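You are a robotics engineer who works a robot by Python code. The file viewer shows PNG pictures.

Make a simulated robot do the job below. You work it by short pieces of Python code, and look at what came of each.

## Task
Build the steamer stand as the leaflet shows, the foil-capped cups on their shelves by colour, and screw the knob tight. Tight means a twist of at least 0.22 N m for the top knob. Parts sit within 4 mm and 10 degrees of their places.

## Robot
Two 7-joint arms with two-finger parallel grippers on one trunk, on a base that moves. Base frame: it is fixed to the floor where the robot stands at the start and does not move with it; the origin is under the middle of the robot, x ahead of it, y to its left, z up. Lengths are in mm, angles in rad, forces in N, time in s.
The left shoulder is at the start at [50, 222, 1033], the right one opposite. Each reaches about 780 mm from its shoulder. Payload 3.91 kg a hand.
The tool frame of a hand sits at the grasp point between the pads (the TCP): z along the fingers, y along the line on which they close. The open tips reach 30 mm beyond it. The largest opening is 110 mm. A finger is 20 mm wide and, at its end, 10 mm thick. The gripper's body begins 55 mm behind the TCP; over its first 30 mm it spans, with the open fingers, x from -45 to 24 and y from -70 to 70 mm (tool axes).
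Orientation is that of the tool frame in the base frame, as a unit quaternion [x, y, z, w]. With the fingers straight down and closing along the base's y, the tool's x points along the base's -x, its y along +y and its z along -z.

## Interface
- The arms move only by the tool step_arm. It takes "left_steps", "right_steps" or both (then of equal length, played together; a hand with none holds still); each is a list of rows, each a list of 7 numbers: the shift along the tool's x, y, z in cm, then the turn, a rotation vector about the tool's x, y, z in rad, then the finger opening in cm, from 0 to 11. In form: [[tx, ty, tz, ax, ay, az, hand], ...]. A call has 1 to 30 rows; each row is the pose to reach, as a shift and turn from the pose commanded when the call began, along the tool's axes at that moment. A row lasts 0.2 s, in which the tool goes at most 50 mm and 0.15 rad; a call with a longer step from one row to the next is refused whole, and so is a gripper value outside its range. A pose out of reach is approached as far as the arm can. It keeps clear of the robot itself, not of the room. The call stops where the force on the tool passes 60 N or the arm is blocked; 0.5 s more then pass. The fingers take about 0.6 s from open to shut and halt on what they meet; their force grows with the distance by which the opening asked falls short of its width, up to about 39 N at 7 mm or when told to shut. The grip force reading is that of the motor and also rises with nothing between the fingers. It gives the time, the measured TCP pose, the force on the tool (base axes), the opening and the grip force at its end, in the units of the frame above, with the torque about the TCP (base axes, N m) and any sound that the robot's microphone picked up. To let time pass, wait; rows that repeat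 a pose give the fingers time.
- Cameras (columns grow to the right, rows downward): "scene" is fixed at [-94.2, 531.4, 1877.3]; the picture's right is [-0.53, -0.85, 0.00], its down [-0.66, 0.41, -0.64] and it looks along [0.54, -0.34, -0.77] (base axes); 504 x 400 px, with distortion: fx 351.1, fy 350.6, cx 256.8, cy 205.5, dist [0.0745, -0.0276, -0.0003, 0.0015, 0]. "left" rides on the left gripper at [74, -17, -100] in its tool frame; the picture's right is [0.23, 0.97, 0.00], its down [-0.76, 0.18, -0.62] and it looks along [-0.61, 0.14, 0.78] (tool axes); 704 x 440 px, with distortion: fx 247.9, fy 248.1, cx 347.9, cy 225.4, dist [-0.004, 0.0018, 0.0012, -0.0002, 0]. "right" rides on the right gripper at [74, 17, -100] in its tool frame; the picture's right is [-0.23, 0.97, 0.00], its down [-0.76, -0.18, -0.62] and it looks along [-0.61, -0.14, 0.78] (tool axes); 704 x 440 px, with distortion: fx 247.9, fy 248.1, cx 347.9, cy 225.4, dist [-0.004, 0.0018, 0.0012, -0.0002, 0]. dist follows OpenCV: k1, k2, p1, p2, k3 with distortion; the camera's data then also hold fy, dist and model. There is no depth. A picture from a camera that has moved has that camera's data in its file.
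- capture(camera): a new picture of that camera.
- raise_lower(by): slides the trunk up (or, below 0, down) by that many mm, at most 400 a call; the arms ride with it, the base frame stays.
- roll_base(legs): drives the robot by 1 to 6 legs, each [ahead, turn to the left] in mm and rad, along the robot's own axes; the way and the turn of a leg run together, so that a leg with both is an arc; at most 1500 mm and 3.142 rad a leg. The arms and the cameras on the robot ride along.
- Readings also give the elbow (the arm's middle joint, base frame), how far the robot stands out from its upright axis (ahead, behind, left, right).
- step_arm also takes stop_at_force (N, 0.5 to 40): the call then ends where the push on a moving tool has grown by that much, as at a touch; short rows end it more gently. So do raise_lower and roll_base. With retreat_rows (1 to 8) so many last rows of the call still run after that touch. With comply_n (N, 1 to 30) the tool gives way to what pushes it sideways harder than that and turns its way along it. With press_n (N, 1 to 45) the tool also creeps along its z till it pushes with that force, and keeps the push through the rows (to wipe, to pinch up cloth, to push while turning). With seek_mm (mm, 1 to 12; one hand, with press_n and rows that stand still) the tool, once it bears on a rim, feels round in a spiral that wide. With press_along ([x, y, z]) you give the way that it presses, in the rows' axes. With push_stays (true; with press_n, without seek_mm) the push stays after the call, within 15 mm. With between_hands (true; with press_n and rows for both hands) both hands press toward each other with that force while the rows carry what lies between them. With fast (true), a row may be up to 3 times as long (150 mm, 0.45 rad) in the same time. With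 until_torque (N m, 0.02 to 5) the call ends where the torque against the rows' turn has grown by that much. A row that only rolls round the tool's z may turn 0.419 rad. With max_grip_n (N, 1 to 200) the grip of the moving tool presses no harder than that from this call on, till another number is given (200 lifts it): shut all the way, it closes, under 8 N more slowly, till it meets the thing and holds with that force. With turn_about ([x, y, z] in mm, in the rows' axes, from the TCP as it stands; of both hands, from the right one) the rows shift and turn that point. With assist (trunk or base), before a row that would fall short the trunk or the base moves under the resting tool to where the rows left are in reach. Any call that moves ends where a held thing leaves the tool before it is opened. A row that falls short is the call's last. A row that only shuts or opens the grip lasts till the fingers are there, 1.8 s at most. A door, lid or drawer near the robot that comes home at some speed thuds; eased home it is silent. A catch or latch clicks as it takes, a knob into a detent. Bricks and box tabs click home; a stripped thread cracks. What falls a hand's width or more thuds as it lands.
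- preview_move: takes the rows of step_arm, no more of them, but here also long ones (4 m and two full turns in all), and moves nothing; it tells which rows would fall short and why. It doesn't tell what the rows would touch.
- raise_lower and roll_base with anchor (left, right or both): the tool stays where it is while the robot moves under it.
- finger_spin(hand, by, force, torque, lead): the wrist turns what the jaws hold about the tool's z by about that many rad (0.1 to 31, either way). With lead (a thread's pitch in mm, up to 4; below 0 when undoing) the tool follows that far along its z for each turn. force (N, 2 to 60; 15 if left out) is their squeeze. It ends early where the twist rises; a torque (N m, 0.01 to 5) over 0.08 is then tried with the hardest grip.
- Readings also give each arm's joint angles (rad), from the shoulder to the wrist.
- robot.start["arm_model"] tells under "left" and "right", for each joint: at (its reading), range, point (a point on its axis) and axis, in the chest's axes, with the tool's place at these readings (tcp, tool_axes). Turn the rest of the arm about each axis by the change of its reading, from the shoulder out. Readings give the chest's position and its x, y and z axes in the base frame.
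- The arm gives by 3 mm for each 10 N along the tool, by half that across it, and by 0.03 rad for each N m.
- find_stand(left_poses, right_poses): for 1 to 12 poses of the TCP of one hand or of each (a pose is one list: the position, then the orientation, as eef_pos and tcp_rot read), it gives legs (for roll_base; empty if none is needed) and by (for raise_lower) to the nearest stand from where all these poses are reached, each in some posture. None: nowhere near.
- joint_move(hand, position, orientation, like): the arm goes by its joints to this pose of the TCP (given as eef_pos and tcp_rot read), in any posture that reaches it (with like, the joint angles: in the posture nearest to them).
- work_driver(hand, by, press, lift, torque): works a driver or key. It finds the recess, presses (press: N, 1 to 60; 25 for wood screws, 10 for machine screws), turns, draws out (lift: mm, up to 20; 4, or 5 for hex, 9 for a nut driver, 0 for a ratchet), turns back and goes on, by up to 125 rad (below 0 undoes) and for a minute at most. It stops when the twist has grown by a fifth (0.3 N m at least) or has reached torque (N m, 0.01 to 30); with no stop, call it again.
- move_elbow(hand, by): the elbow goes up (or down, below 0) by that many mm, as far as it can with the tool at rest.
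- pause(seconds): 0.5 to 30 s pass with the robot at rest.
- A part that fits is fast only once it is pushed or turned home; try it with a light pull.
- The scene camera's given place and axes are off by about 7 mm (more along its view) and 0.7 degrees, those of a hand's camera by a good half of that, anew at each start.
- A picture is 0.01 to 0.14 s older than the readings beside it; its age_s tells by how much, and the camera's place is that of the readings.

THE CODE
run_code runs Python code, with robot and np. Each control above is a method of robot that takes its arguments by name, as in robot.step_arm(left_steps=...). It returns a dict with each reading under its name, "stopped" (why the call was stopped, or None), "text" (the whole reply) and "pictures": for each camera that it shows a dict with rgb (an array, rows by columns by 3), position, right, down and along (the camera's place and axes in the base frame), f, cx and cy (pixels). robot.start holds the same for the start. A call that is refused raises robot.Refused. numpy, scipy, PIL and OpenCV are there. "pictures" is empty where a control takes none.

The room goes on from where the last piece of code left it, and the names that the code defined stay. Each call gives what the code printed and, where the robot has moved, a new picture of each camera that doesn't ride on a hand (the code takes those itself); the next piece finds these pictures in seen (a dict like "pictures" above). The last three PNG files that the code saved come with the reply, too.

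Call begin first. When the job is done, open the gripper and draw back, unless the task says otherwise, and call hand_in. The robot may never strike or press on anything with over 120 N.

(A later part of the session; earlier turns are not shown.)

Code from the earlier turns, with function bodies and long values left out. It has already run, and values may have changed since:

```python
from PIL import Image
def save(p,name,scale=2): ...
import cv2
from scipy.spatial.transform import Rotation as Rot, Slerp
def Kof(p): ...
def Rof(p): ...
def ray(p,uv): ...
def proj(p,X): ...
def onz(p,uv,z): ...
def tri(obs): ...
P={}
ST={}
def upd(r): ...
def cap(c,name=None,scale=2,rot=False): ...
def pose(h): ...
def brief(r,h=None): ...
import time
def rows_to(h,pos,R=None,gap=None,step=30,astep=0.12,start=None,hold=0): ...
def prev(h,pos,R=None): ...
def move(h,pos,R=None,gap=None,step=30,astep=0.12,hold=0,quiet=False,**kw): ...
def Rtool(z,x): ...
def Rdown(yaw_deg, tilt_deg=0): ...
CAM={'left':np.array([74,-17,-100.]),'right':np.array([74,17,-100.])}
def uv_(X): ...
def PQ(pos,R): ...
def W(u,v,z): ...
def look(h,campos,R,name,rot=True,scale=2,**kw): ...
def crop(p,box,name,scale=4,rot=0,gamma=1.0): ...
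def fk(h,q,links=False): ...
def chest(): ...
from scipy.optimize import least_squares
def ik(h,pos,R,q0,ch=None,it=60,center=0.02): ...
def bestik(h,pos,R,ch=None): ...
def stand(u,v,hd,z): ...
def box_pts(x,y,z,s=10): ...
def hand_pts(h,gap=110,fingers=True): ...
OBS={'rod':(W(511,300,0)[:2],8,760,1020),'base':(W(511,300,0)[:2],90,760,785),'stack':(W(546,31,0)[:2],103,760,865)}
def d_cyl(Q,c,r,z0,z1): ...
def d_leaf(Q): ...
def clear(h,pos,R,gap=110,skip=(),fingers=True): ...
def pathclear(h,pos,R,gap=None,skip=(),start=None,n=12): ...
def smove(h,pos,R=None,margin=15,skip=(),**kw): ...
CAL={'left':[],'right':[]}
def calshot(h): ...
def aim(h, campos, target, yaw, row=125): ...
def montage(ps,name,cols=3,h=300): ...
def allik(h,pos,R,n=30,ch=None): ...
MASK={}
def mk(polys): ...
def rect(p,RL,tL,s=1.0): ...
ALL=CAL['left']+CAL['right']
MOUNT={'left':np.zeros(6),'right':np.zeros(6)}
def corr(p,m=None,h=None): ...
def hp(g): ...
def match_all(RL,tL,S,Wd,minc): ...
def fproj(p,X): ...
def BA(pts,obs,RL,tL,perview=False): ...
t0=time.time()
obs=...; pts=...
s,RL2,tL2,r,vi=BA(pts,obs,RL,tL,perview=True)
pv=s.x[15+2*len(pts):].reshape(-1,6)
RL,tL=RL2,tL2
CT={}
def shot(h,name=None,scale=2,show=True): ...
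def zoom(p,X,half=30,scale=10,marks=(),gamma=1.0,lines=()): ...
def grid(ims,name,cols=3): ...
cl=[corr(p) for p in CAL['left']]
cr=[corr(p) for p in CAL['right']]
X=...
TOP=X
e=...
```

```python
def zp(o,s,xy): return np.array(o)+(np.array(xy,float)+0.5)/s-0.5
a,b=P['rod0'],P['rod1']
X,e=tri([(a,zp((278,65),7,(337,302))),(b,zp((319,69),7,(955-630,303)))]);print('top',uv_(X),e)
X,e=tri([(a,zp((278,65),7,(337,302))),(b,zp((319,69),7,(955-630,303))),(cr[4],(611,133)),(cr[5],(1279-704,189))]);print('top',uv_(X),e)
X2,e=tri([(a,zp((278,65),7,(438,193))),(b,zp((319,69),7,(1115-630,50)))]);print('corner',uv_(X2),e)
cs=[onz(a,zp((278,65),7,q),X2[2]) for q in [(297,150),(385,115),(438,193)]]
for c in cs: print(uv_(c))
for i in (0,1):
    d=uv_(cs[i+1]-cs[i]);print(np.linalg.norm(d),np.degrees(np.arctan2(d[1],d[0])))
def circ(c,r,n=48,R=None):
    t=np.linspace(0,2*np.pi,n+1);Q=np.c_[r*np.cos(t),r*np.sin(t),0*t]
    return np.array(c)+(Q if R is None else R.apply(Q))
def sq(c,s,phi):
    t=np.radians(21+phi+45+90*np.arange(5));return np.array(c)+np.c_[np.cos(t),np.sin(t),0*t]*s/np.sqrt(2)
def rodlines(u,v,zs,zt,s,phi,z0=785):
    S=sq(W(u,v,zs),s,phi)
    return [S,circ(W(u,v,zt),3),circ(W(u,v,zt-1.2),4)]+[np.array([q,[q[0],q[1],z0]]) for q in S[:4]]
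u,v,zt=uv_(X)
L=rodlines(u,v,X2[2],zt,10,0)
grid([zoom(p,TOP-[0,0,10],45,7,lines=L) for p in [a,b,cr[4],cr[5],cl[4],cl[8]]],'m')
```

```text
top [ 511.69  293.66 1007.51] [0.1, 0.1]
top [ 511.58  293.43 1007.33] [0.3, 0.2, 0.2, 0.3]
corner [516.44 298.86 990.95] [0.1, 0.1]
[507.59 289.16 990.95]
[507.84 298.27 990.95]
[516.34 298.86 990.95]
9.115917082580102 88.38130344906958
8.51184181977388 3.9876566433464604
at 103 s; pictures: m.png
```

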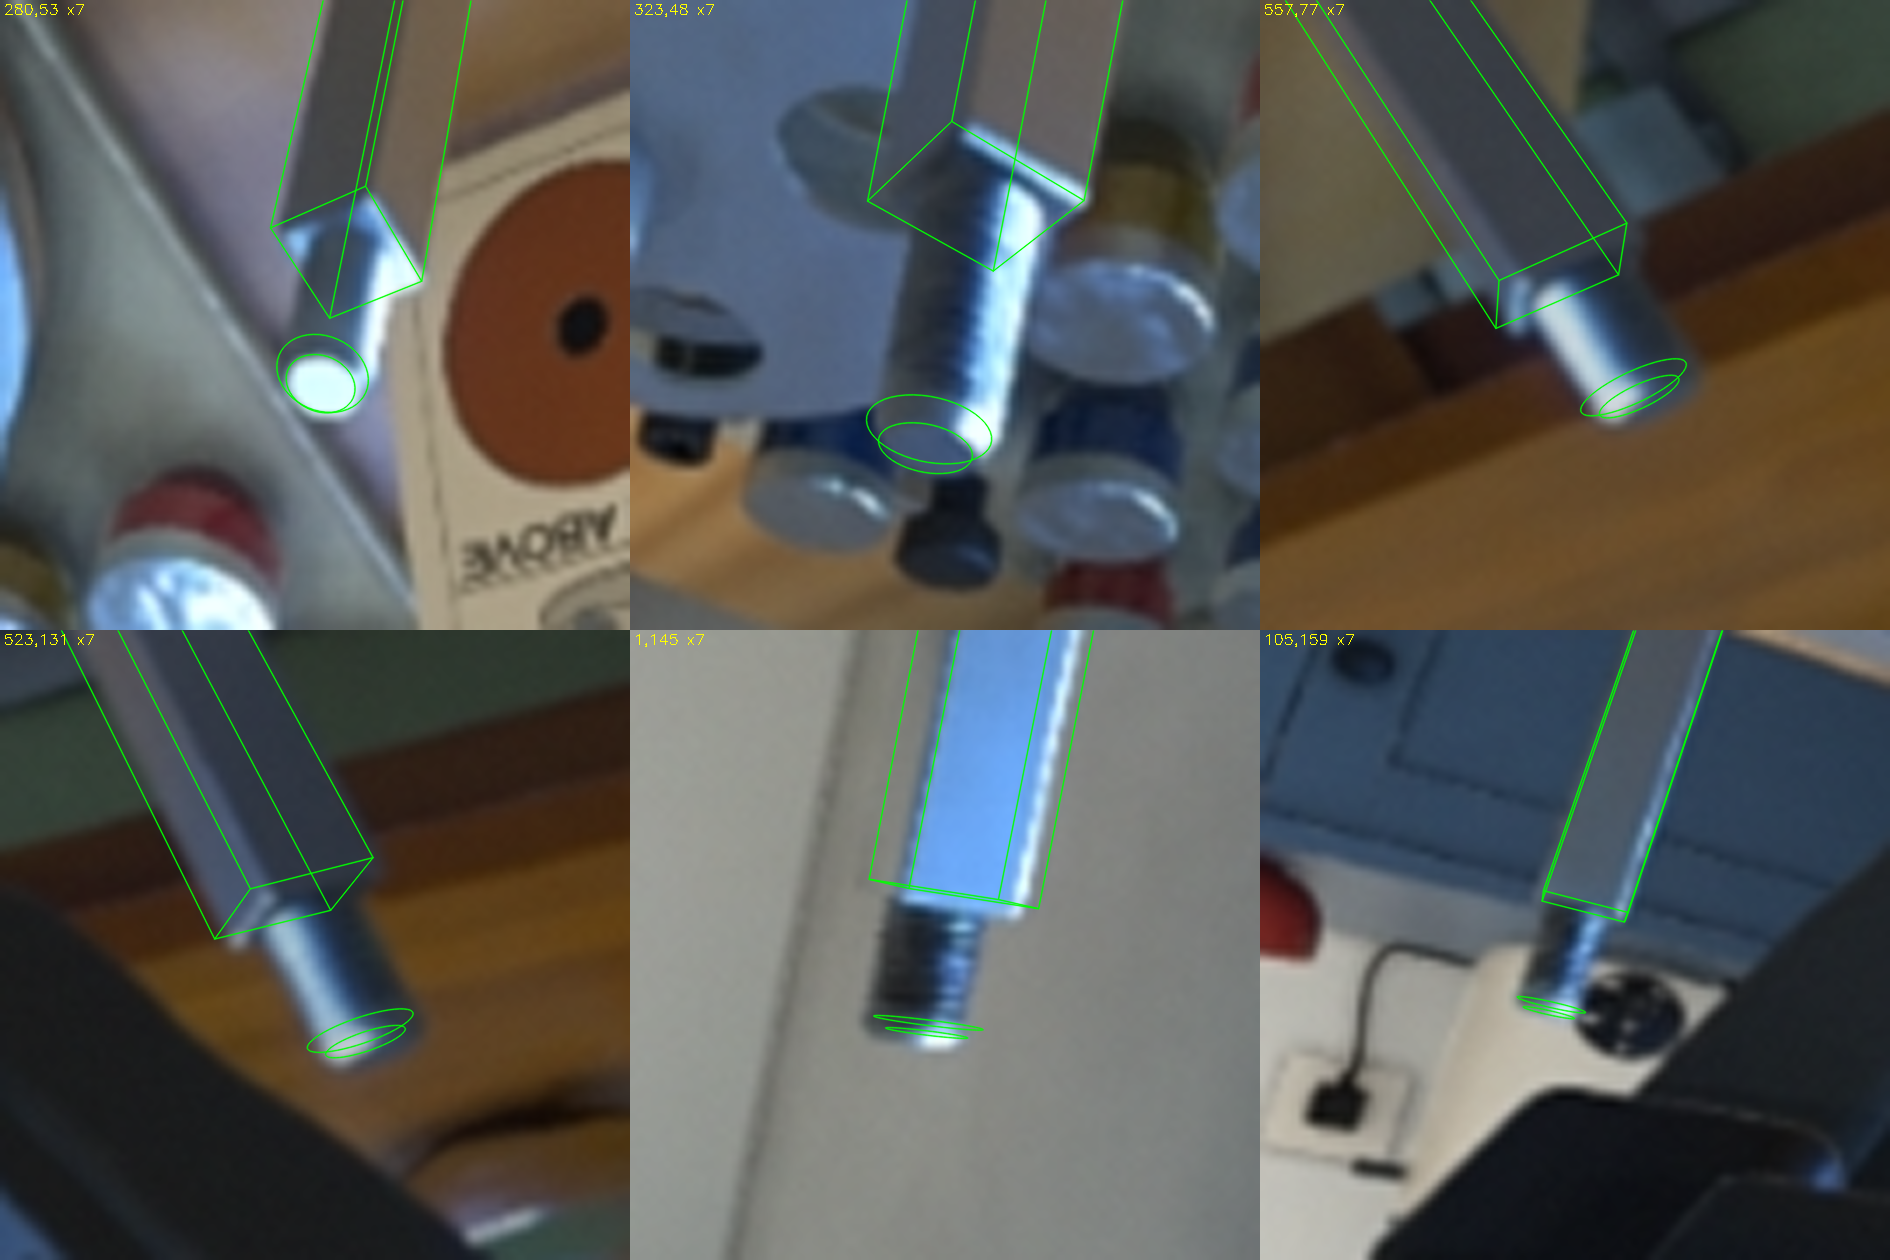

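```python
from scipy.ndimage import map_coordinates
def sample(p,X,ch=None):
    q=fproj(p,np.atleast_2d(X));g=p['rgb'].astype(float);g=g.mean(2) if ch is None else g[...,ch]
    return map_coordinates(g,[q[:,1],q[:,0]],order=1,mode='nearest')
def rodprof(p,c,z0,z1):
    d=(c-p['position'])[:2];D=np.linalg.norm(d);d/=D;n=np.array([-d[1],d[0],0]);ss=np.arange(-10,10.01,0.1)
    pr=np.mean([np.stack([sample(p,np.array([c[0],c[1],z])+ss[:,None]*n,ch) for ch in range(3)],1) for z in np.arange(z0,z1,1.)],0)
    g=np.linalg.norm(np.gradient(cv2.GaussianBlur(pr,(1,0),0,sigmaY=1.5) if False else pr,axis=0),axis=1);g=np.convolve(g,np.ones(5)/5,'same')
    pk=[(round(ss[i],2),round(g[i],1)) for i in range(2,len(g)-2) if g[i]==g[max(0,i-6):i+7].max() and g[i]>0.4]
    def edges(phi,s=10):
        S=sq(c,s,phi)[:4,:2]-p['position'][:2];return np.sort((S@n[:2])/(S@d)*D)
    return [(float(a),float(b)) for a,b in pk],edges(0),edges(3)
c=W(511.8,293.6,990)
for p in [P['rod0'],P['rod1'],cr[4],cr[5],cr[3],cl[4],cl[8]]:
    for z0,z1 in [(960,985),(920,950)]:
        print(rodprof(p,c,z0,z1))
    print()
OBS['rod']=(c[:2],8,760,1009);OBS['base']=(c[:2],90,760,785)
smove('left',W(470,470,1100),Rdown(-39,35),quiet=True,margin=8)
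smove('left',W(450,560,1130),Rdown(-29,25),quiet=True)
HUB=W(546,31,855)
for i,(cu,cv_,cz,yaw) in enumerate([(500,-10,1060,41),(430,-70,960,61),(440,-100,900,66)]):
    cp=W(cu,cv_,cz);R=aim('right',cp,HUB,yaw,row=130)
    try:
        smove('right',cp-R.apply(CAM['right']),R,margin=15,quiet=True);upd(robot.pause(seconds=0.5));shot('right',f'st{i}');print('ok',ST['right_joint angles'],uv_(np.array(ST['right_elbow'])))
    except RuntimeError as e: print(cu,cv_,cz,yaw,e)
```

```text
([(-6.7, 8.9), (0.6, 3.9), (2.3, 0.9), (6.6, 1.3)], array([-7.09, -0.39,  0.45,  7.03]), array([-7.07, -0.04,  0.05,  7.07]))
([(-6.7, 4.4), (0.7, 2.4), (6.7, 1.5)], array([-7.09, -0.39,  0.45,  7.03]), array([-7.07, -0.04,  0.05,  7.07]))

([(-6.3, 5.5), (-1.6, 3.6), (6.9, 2.9), (9.4, 0.7)], array([-6.59, -2.32,  2.04,  6.87]), array([-6.45, -2.69,  2.38,  6.77]))
([(-9.1, 1.4), (-6.3, 0.7), (-5.3, 0.7), (-4.2, 0.7), (2.1, 2.1), (7.6, 3.0)], array([-6.59, -2.32,  2.04,  6.87]), array([-6.45, -2.69,  2.38,  6.77]))

([(-8.8, 0.5), (-7.4, 0.6), (-4.6, 1.0), (-1.9, 3.3), (7.0, 3.0), (9.5, 1.1)], array([-5.93, -3.8 ,  3.62,  6.12]), array([-5.73, -4.11,  3.92,  5.92]))
([(-4.7, 1.1), (-2.2, 3.1), (7.0, 4.1)], array([-5.93, -3.8 ,  3.62,  6.12]), array([-5.73, -4.11,  3.92,  5.92]))

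([(-5.6, 4.8), (-0.7, 4.6), (7.6, 1.5)], array([-6.61, -2.39,  2.24,  6.75]), array([-6.47, -2.74,  2.58,  6.63]))
([(-5.5, 2.0), (-1.0, 2.6), (7.3, 0.7)], array([-6.61, -2.39,  2.24,  6.75]), array([-6.47, -2.74,  2.58,  6.63]))

([(-8.7, 2.0), (-6.7, 4.1), (-5.4, 3.8), (-4.0, 0.7), (4.5, 2.8), (6.5, 6.6)], array([-6.23, -3.43,  3.65,  6.01]), array([-6.4 , -3.11,  3.32,  6.2 ]))
([(-4.9, 3.0), (4.2, 1.4), (6.5, 4.4)], array([-6.23, -3.43,  3.65,  6.01]), array([-6.4 , -3.11,  3.32,  6.2 ]))

([(-9.7, 2.2), (-8.3, 0.9), (-7.3, 0.7), (-3.8, 11.2), (-1.0, 0.5), (0.8, 0.5), (1.9, 0.5), (5.1, 17.6)], array([-6.21, -3.33,  3.21,  6.34]), array([-6.02, -3.66,  3.52,  6.16]))
([(-9.6, 2.0), (-7.2, 5.6), (-3.9, 9.9), (4.2, 9.8), (5.1, 11.7)], array([-6.21, -3.33,  3.21,  6.34]), array([-6.02, -3.66,  3.52,  6.16]))

([(-5.7, 2.1), (3.2, 6.2), (4.6, 8.7)], array([-5.12, -4.88,  4.97,  5.03]), array([-5.37, -4.61,  4.76,  5.22]))
([(-9.6, 1.1), (-5.8, 5.5), (3.5, 4.2), (6.1, 0.4)], array([-5.12, -4.88,  4.97,  5.03]), array([-5.37, -4.61,  4.76,  5.22]))

ok [1.459, 0.784, -1.482, 1.677, 1.531, -1.651, 0.531] [ 383.93 -207.25 1137.4 ]
ok [1.154, 1.302, -1.436, 2.208, 1.136, -0.78, 0.298] [ 250.97 -294.39 1125.9 ]
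ok [1.016, 1.395, -1.532, 2.072, 1.415, -0.208, -0.216] [ 220.33 -304.16 1125.9 ]
at 112 s; pictures: scene, st0.png, st1.png, st2.png
```

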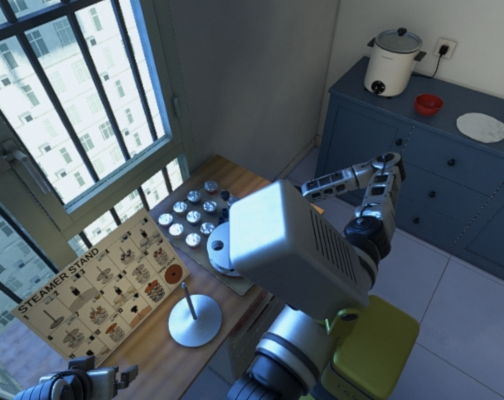

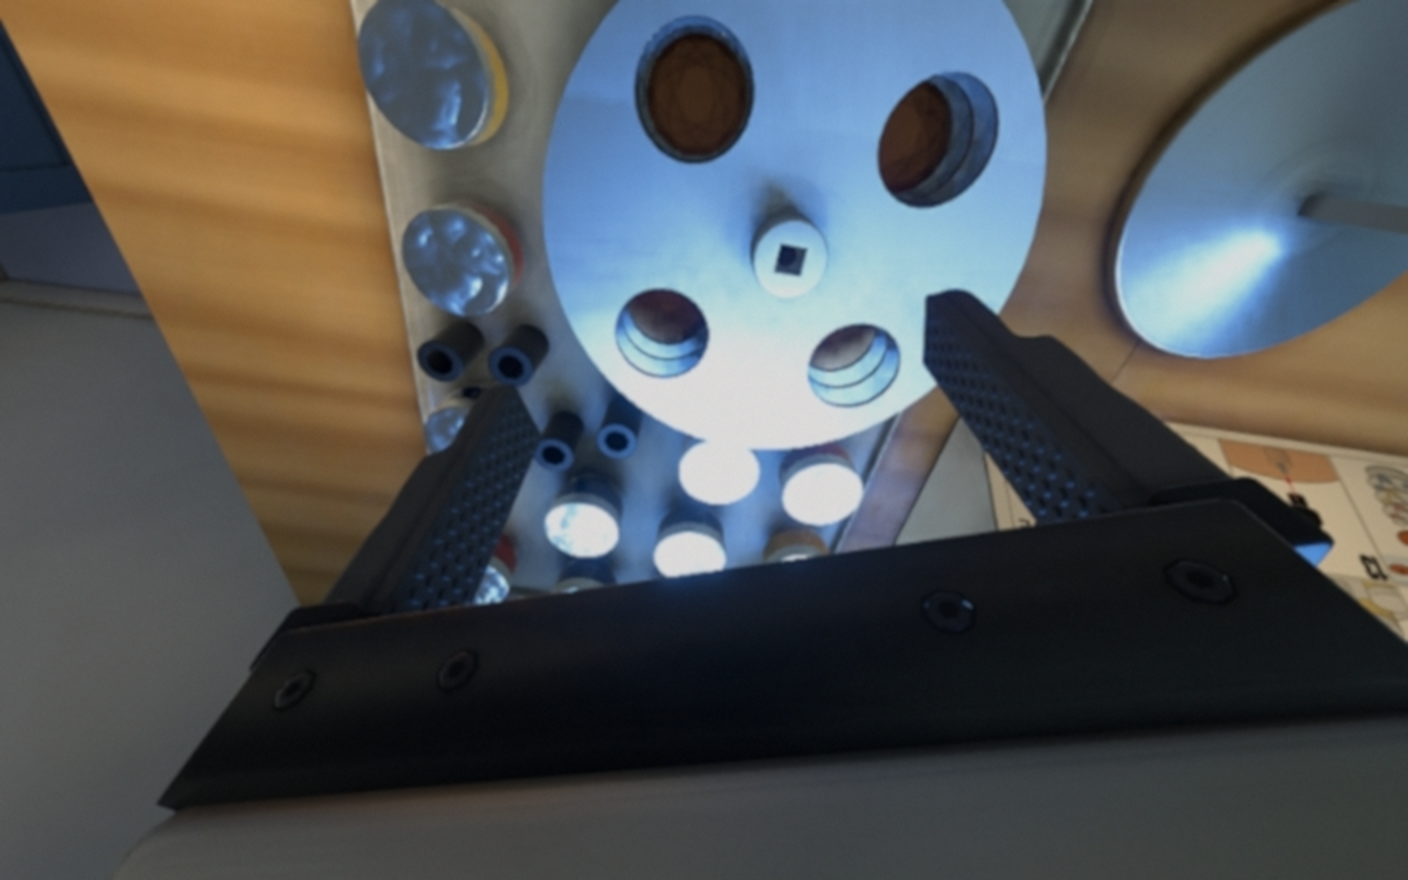

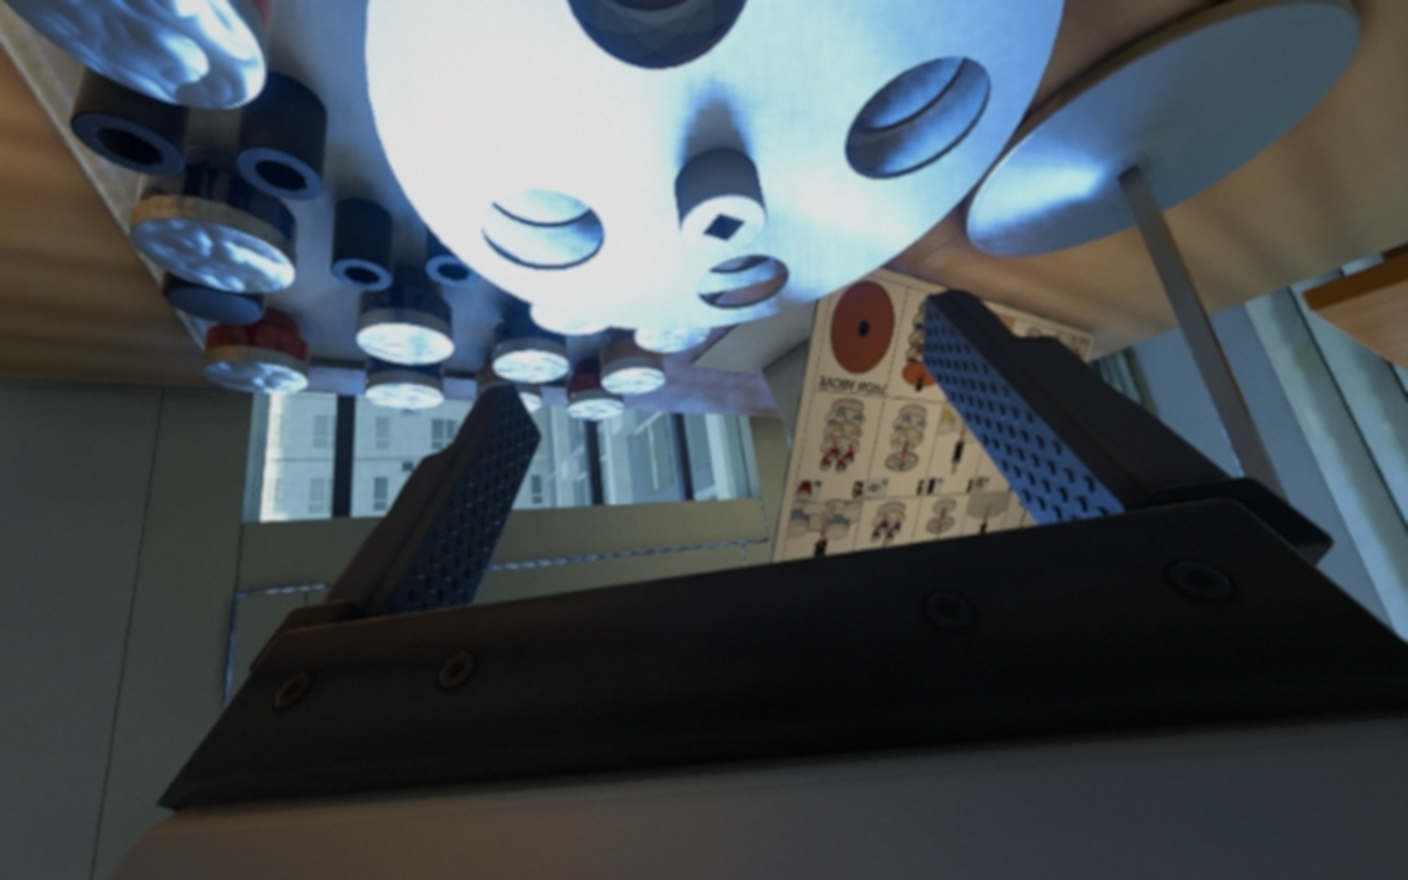

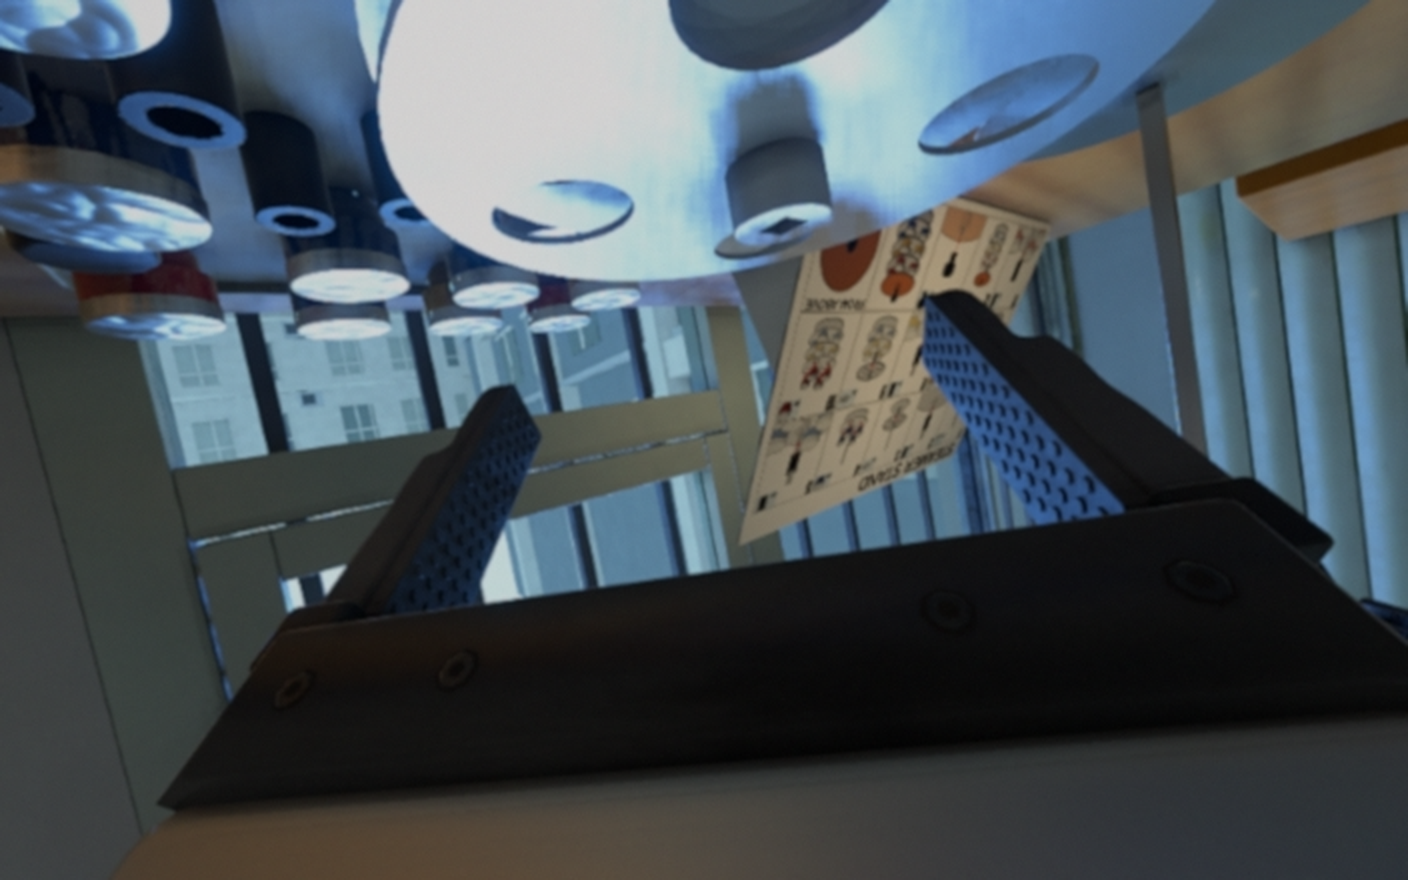

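```python
def edgefind(p,X,S=4,pol=0):
    # X: polyline (n,3); returns mid pts, normals, offsets, strength
    q=fproj(p,X);m=(q[1:]+q[:-1])/2;t=q[1:]-q[:-1];t/=np.linalg.norm(t,axis=1)[:,None]+1e-9;n=np.c_[-t[:,1],t[:,0]]
    if 'flt' not in p: p['flt']=cv2.GaussianBlur(p['rgb'].astype(np.float32),(0,0),0.6)
    ss=np.arange(-S,S+.01,0.25);xy=m[:,None]+ss[None,:,None]*n[:,None]
    pr=np.stack([map_coordinates(p['flt'][...,c],[xy[...,1],xy[...,0]],order=1,mode='nearest') for c in range(3)],-1)
    g=np.linalg.norm(pr[:,4:]-pr[:,:-4],axis=2);s2=ss[2:-2]
    k=np.argmax(g*np.exp(-(s2/(1.5*S))**2),axis=1);st=g[np.arange(len(k)),k]
    w=np.clip(g-0.6*st[:,None],0,None)*(np.abs(s2[None]-s2[k][:,None])<1.5);off=(w*s2).sum(1)/(w.sum(1)+1e-9)
    ok=(k>0)&(k<len(s2)-1)&(m[:,0]>3)&(m[:,0]<700)&(m[:,1]>3)&(m[:,1]<436)
    mk_=p.get('mask',MASK.get(p['hand']))
    if mk_ is not None: ok&=mk_[np.clip(m[:,1].astype(int),0,439),np.clip(m[:,0].astype(int),0,703)]>0
    return m+off[:,None]*n,n,st*ok
def efit(model,x0,pics,Ss=(6,3,2),thr=12,prior=None,verbose=True):
    x=np.array(x0,float);x0=x.copy()
    for S in Ss:
        E=[[edgefind(p,X,S) for X in model(x,p)] for p in pics]
        def f(x):
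            r=[]
            for p,Ep in zip(pics,E):
                for X,(e,n,st) in zip(model(x,p),Ep):
                    q=fproj(p,X);m=(q[1:]+q[:-1])/2;r.append(((m-e)*n).sum(1)[st>thr])
            r.append((x-x0)/(np.array(prior) if prior is not None else 50)*0.3)
            return np.concatenate(r)
        s=least_squares(f,x,loss='cauchy',f_scale=0.4);x=s.x
    if verbose: print('fit',x,'n',len(s.fun),'med',round(float(np.median(np.abs(s.fun))),2))
    return x
def overlay(p,lines,name=None,scale=2,h=440):
    a=cv2.resize(p['rgb'],None,fx=scale,fy=scale,interpolation=cv2.INTER_CUBIC).copy()
    for M in lines: cv2.polylines(a,[np.round(((fproj(p,M)+0.5)*scale-0.5)*16).astype(np.int32)],False,(255,0,0),1,cv2.LINE_AA,4)
    a=a[:h*scale]
    if name: Image.fromarray(a).save(name+'.png')
    return a
def dens(X,n=4): return np.vstack([X[i]+(X[i+1]-X[i])*t for i in range(len(X)-1) for t in np.arange(n)/n]+[X[-1]])
a,b,c=P['st0'],P['st1'],P['st2']
X,e=tri([(a,(790/2,260/2)),(b,(724/2,227/2)),(c,(784/2,226/2))]);print(uv_(X),e)
X1,e=tri([(a,(662/2,333/2)),(b,(544/2,229/2)),(c,(563/2,211/2))]);print(uv_(X1),e)
X2,e=tri([(a,(938/2,139/2)),(b,(919/2,117/2)),(c,(1008/2,105/2))]);print(uv_(X2),e)
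def shelf_model(x,p=None):
    u,v,z,phi,R,rh,rr,hh,hr,s=x
    c=W(u,v,z);L=[circ(c,R,120)]
    for k in range(4):
        t=np.radians(21+phi+45+90*k);L.append(circ(c+rr*np.array([np.cos(t),np.sin(t),0]),rh,30))
    L+= [circ(c+[0,0,hh],hr,30),dens(sq(c+[0,0,hh],s,phi))]
    return L
u,v,zt=uv_(X)
x=efit(shelf_model,[u,v,X1[2],-3,100,19,63,zt-X1[2],15,11],[a,b,c],Ss=(6,4,2,2))
SH=x
grid([overlay(p,shelf_model(x),h=260) for p in (a,b,c)],'m',1)
```

```text
[552.43  25.14 845.3 ] [0.5, 1.0, 0.8]
[596.67 -23.6  825.86] [0.4, 0.8, 0.7]
[506.27  73.94 826.11] [0.5, 0.8, 0.8]
fit [552.27  24.79 826.64  -2.43 102.25  22.11  66.3   17.76  14.22  10.39] n 574 med 0.29
at 112 s; pictures: m.png
```

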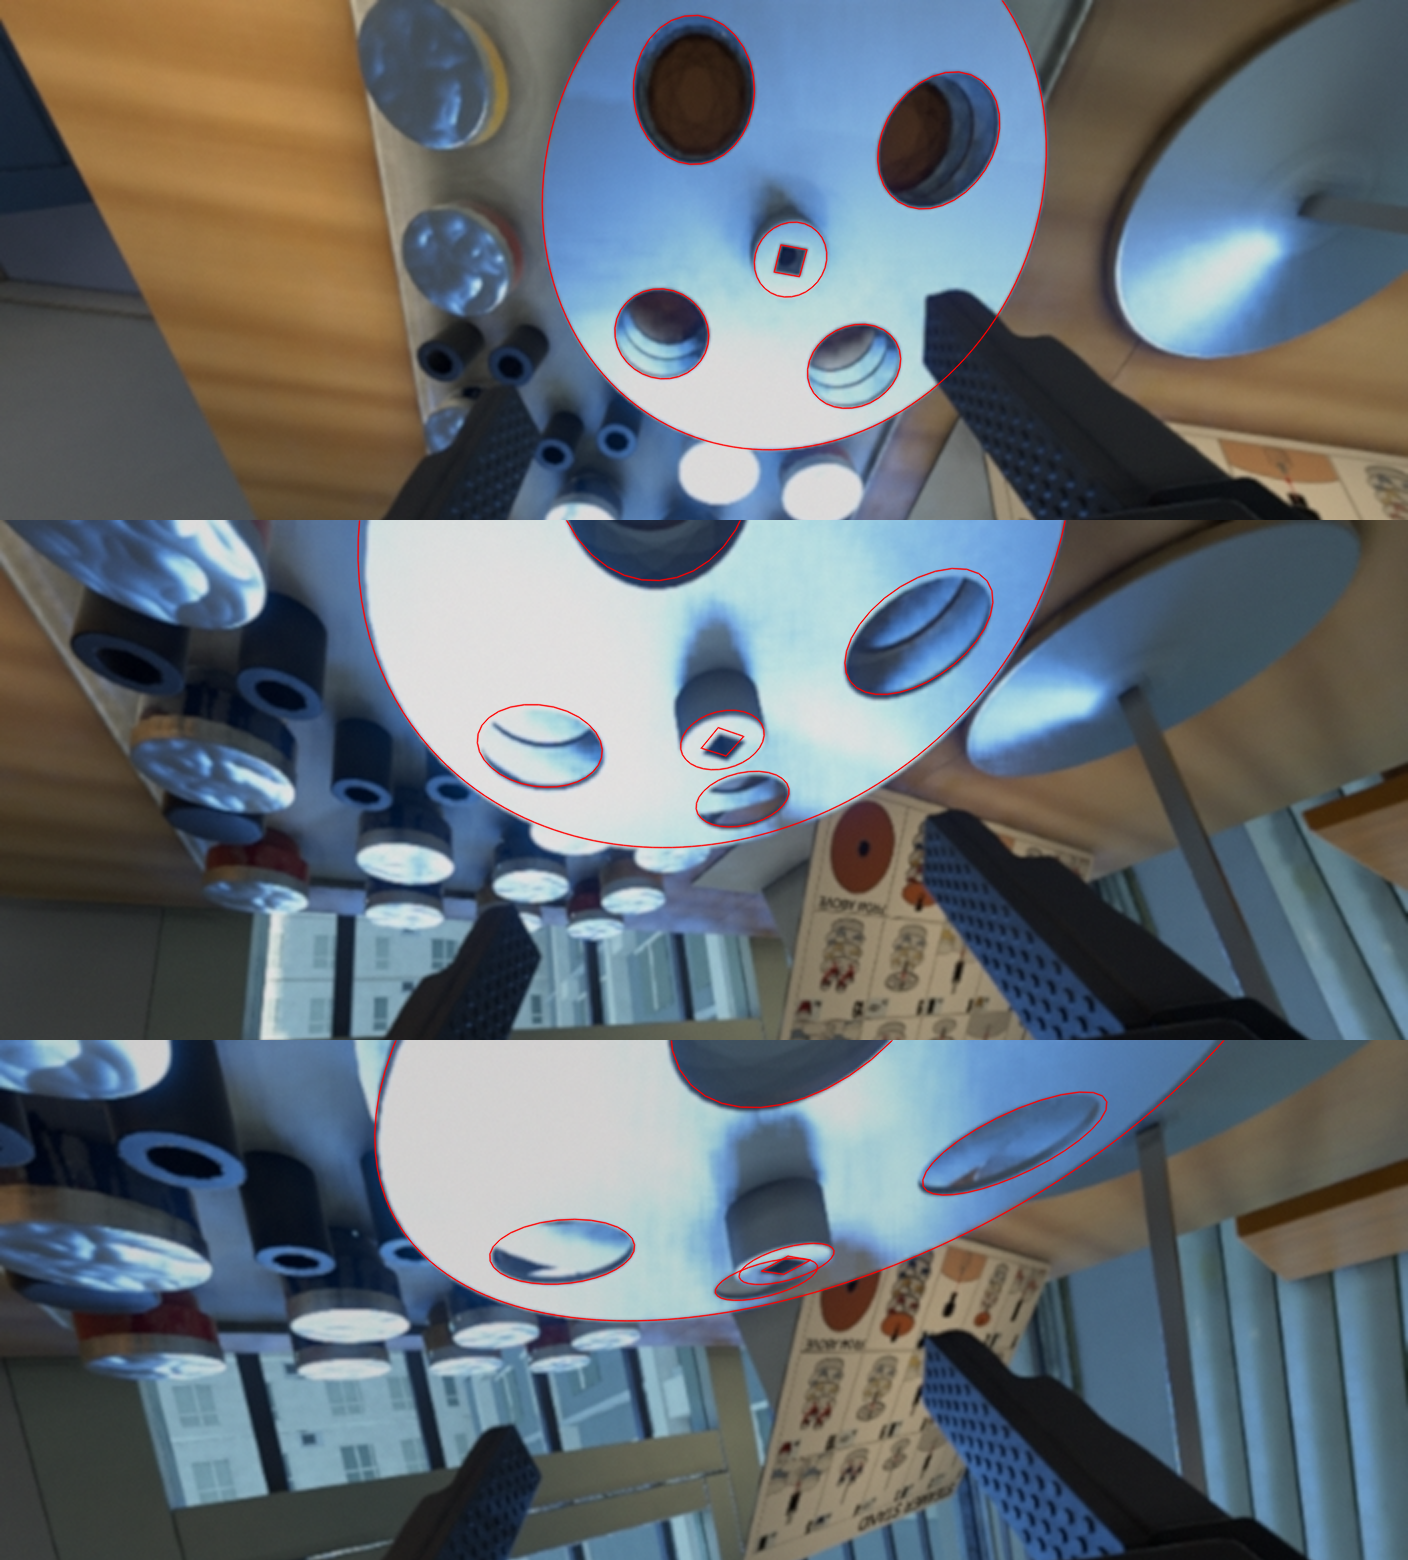

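```python
OBS['stack']=(W(552.3,24.8,0)[:2],103,760,846)
smove('right',W(520,-60,1000),Rdown(51,20),quiet=True)
for i,(cu,cv_,cz,yaw,tg) in enumerate([(560,-120,1020,31,(650,-100,800)),(660,-100,1010,31,(760,-40,800)),(640,-20,1020,31,(760,30,800)),(640,-220,940,81,(720,-40,800))]):
    cp=W(cu,cv_,cz);R=aim('right',cp,W(*tg),yaw,row=130)
    try:
        smove('right',cp-R.apply(CAM['right']),R,margin=15,quiet=True);upd(robot.pause(seconds=0.5));shot('right',f'tr{i}',show=False);print('ok',ST['right_joint angles'],uv_(np.array(ST['right_elbow'])))
    except RuntimeError as e: print(cu,cv_,cz,yaw,e)
grid([overlay(P[k],[],h=300) for k in P if k.startswith('tr')],'m',1)
```

```text
ok [1.388, 0.88, -1.443, 1.34, 1.436, -1.463, 0.265] [ 362.6  -227.66 1127.4 ]
ok [1.436, 0.449, -1.433, 0.588, 1.447, -1.379, -0.045] [ 435.99 -121.3  1126.8 ]
ok [1.47, 0.49, -1.494, 0.962, 1.431, -1.379, 0.295] [ 432.92 -130.41 1131.7 ]
ok [1.183, 0.803, -1.161, 0.894, 1.854, -1.189, -1.148] [ 370.   -212.83 1085.2 ]
at 122 s; pictures: scene
```

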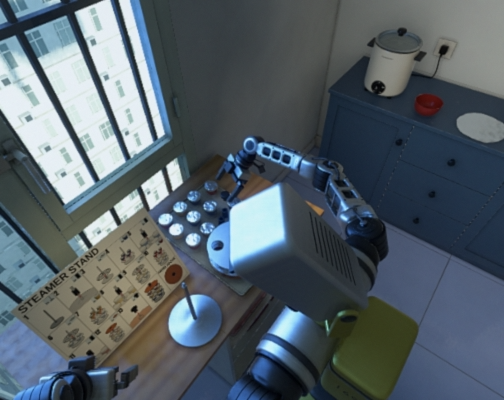

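View /workdir/runs/start0/m.png

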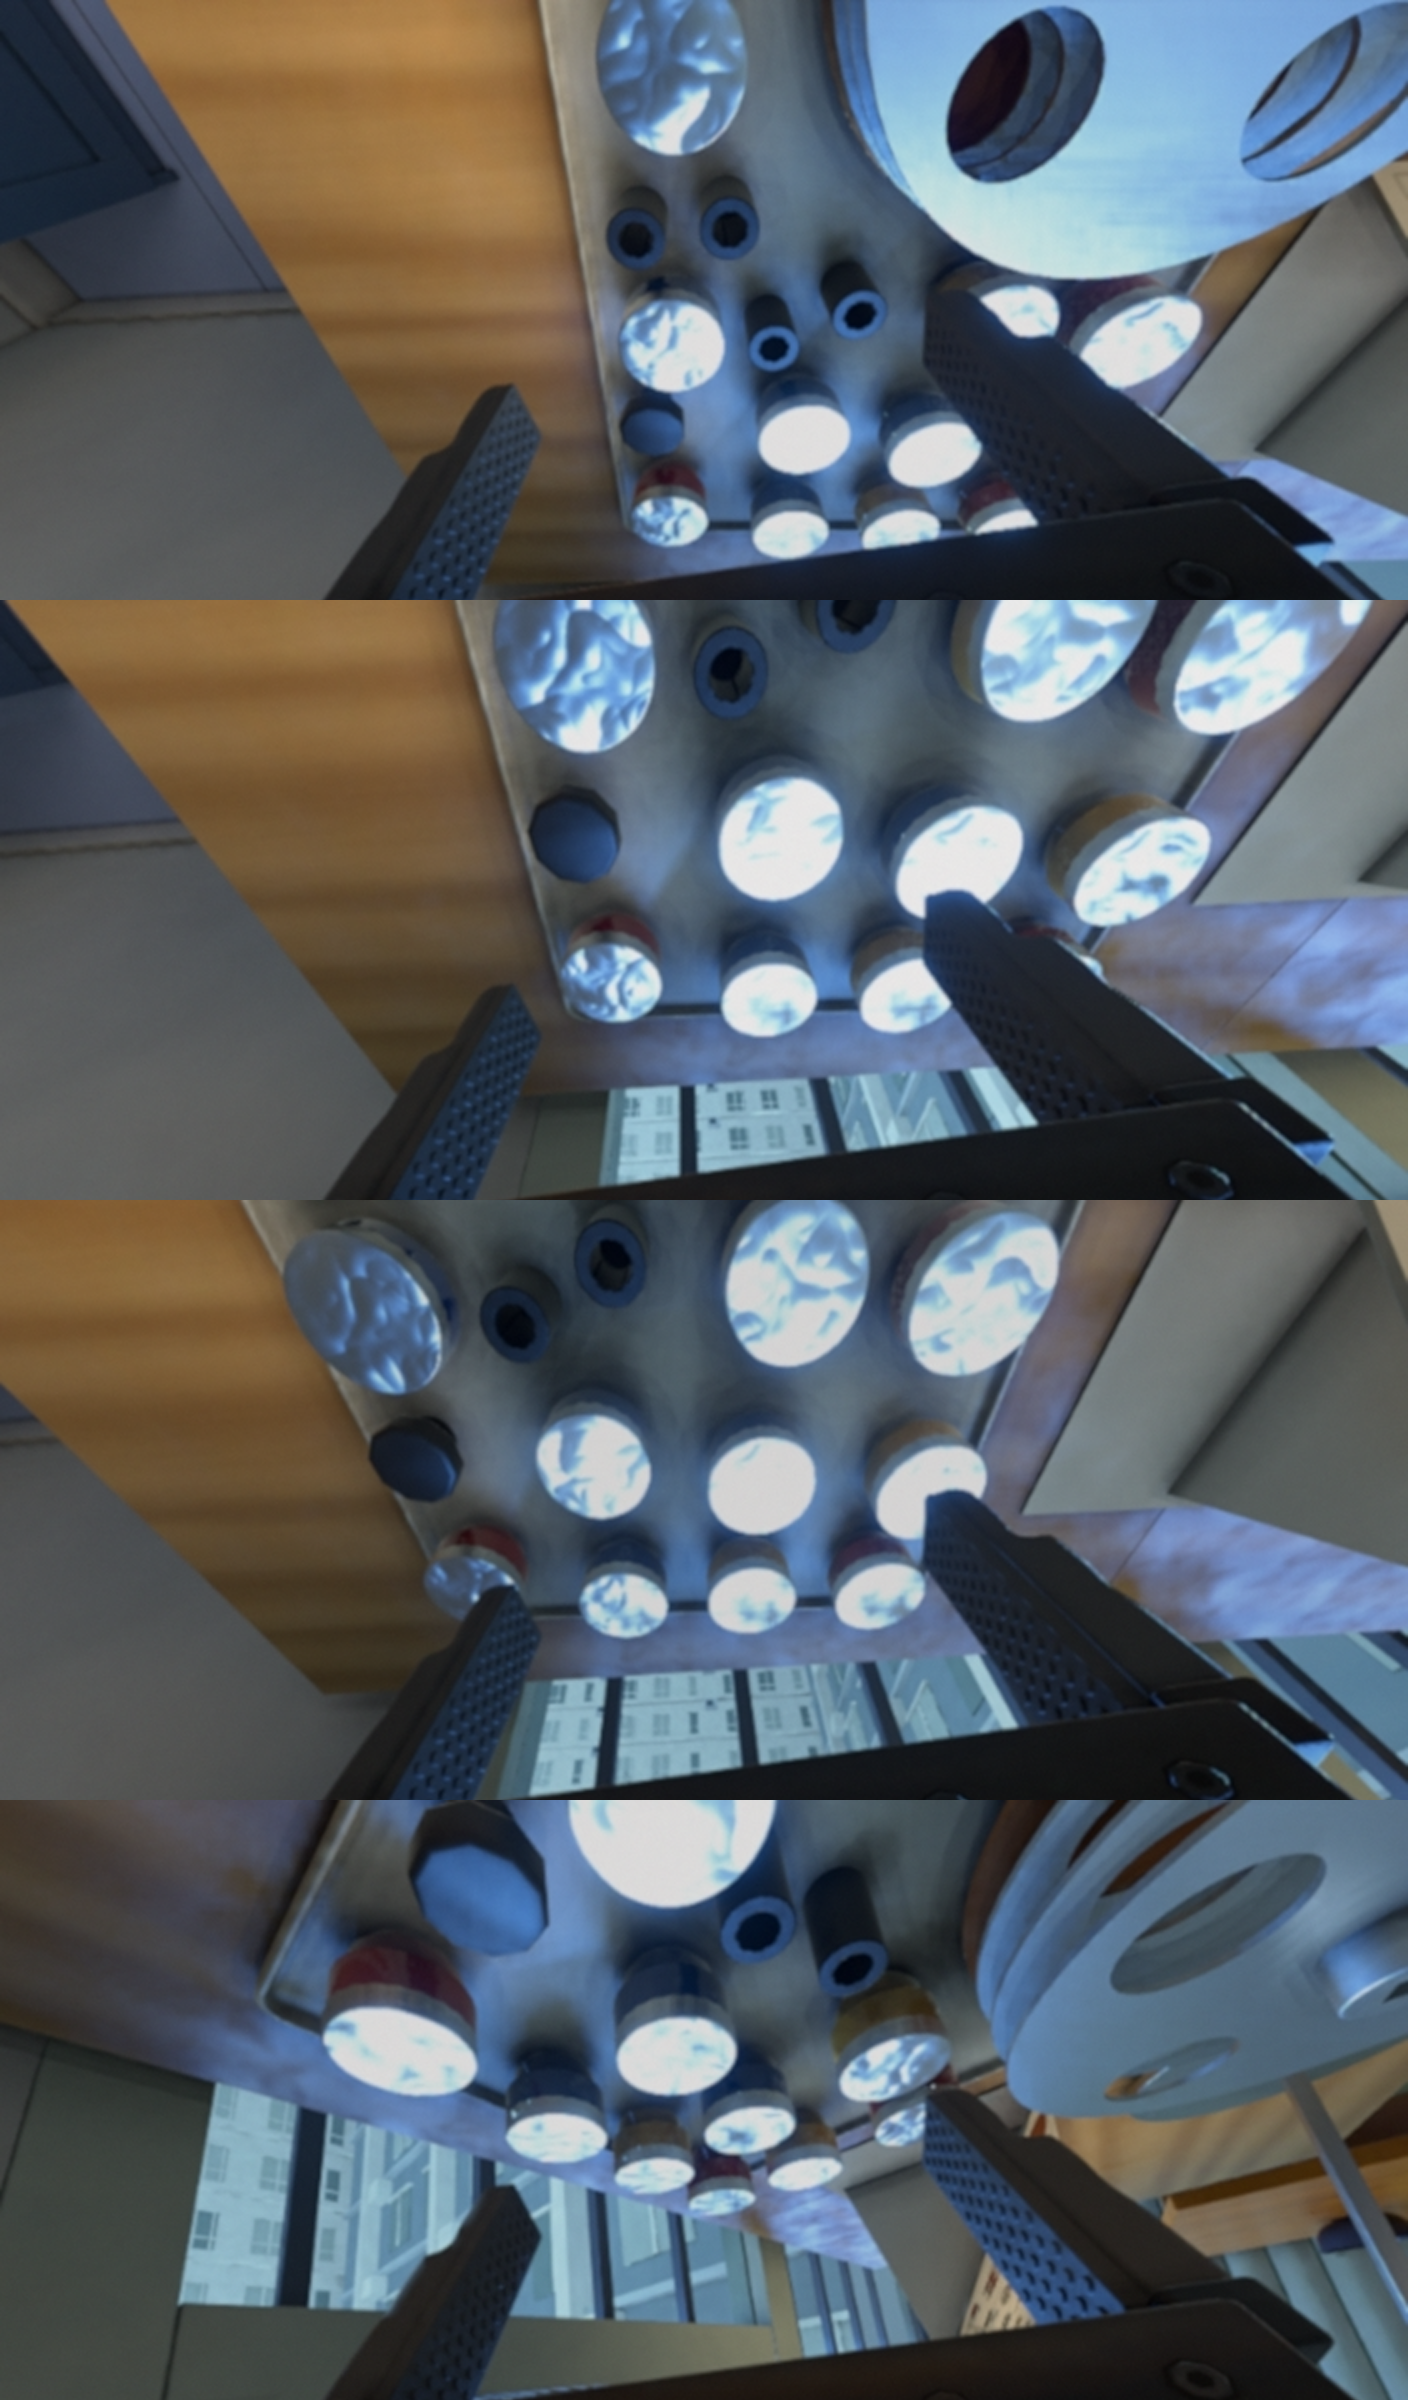

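```python
for k in ['r1','r2']:
    if 'raw' not in P[k]: P[k]['hand']='right';P[k]=corr(P[k])
t0,t1,t2,t3=[P[f'tr{i}'] for i in range(4)];r1,r2=P['r1'],P['r2'];st0=P['st0']
H=lambda x,y,o=0:(x/2-0.25,(y-o)/2-0.25)
init={'c1':[(r1,H(534,183)),(st0,H(425,70))],'c2':[(r1,H(585,305)),(st0,H(456,258)),(t0,H(672,62))],
'c3':[(t0,H(672,343)),(t2,H(363,1312,1200)),(r2,H(513,178))],'c4':[(t0,H(670,521)),(t1,H(611,984,600)),(t3,H(400,2051,1800))],
'c5':[(t0,H(804,440)),(t1,H(781,839,600)),(t3,H(677,2055,1800))],'c6':[(t1,H(769,1000,600)),(t2,H(624,1605,1200)),(t3,H(557,2138,1800))],
'c7':[(t2,H(797,1280,1200)),(r2,H(853,86)),(t3,H(893,2068,1800))],'c8':[(t0,H(934,454)),(t2,H(762,1485,1200)),(t3,H(750,2130,1800))],
'c9':[(t2,H(752,1604,1200)),(r2,H(832,367)),(t3,H(654,2175,1800))],'c10':[(t0,H(1142,340)),(t2,H(982,1295,1200)),(r2,H(1020,65))],
'c11':[(t1,H(1142,869,600)),(r2,H(991,244)),(t3,H(804,2173,1800))],'c12':[(t2,H(879,1600,1200)),(t3,H(722,2201,1800))],
'sp1':[(t0,H(636,238)),(r2,H(430,57)),(r1,H(591,382))],'sp2':[(t0,H(730,229)),(r1,H(639,368)),(st0,H(511,367))],
'sp3':[(t0,H(773,348)),(t1,H(731,672,600)),(t3,H(758,1929,1800))],'sp4':[(t0,H(860,314)),(t2,H(609,1263,1200)),(t3,H(853,1968,1800))],
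'knob':[(t0,H(651,430)),(t1,H(573,840,600)),(t3,H(480,1897,1800))]}
IT={}
for k,o in init.items():
    X,e=tri(o);r0_=25 if k[0]=='c' else (12 if k[0]=='s' else 16)
    print(k,uv_(X),e,end=' ')
    x=efit(lambda x,p:[circ(W(*x[:3]),x[3],36)],[*uv_(X),r0_],[p for p,_ in o],Ss=(3,2,2),thr=8,prior=[3,3,3,3])
    IT[k]=x
grid([overlay(p,[circ(W(*x[:3]),x[3]) for x in IT.values()],h=300) for p in (t0,t3)],'m',1)
```

```text
c1 [ 508.29 -133.21  793.01] [0.4, 0.4] fit [ 510.17 -136.01  788.78   26.6 ] n 68 med 0.17
c2 [ 584.55 -131.98  791.78] [0.5, 0.8, 0.3] fit [ 586.85 -132.19  793.66   26.25] n 99 med 0.26
c3 [ 693.59 -140.66  795.14] [0.2, 0.3, 0.3] fit [ 695.71 -140.83  796.53   25.6 ] n 101 med 0.32
c4 [ 830.89 -153.73  792.56] [0.8, 0.2, 0.6] fit [ 828.69 -152.96  795.66   25.7 ] n 111 med 0.32
c5 [759.45 -69.5  794.73] [1.0, 0.6, 0.7] fit [760.23 -69.57 796.22  25.87] n 112 med 0.24
c6 [847.06 -70.39 794.63] [0.4, 0.2, 0.2] fit [847.2  -70.5  795.91  25.78] n 112 med 0.2
c7 [694.95  18.   794.76] [0.4, 0.7, 0.9] fit [696.38  17.23 796.53  25.8 ] n 103 med 0.24
c8 [774.92   8.38 795.42] [0.2, 0.2, 0.1] fit [776.16   8.11 796.38  26.03] n 102 med 0.14
c9 [850.01   5.35 794.99] [2.0, 1.7, 0.3] fit [849.67   4.52 796.44  25.97] n 111 med 0.21
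c10 [702.33  86.55 797.23] [1.1, 0.8, 0.7] fit [705.12  86.57 797.21  25.72] n 89 med 0.37
c11 [784.27  91.81 795.03] [1.3, 0.6, 1.5] fit [785.61  91.32 796.55  25.56] n 104 med 0.28
c12 [853.49  81.36 795.83] [1.4, 1.4] fit [853.45  81.01 796.04  25.91] n 70 med 0.11
sp1 [ 645.13 -152.78  787.18] [0.2, 1.0, 1.0] fit [ 645.37 -153.29  788.29   12.99] n 96 med 0.24
sp2 [ 643.38 -111.98  785.99] [0.7, 1.3, 0.7] fit [ 644.07 -112.1   786.48   13.21] n 95 med 0.21
sp3 [702.48 -89.41 788.17] [0.7, 0.6, 0.4] fit [702.66 -89.27 788.99  12.71] n 111 med 0.3
sp4 [686.03 -49.   788.55] [0.2, 0.4, 0.2] fit [686.83 -48.87 789.11  13.07] n 107 med 0.23
knob [ 757.65 -158.34  783.61] [0.7, 0.5, 0.5] fit [ 758.15 -157.17  786.12   17.63] n 96 med 0.34
code27:31: RuntimeWarning: invalid value encountered in cast
  for M in lines: cv2.polylines(a,[np.round(((fproj(p,M)+0.5)*scale-0.5)*16).astype(np.int32)],False,(255,0,0),1,cv2.LINE_AA,4)
at 122 s; pictures: m.png
```

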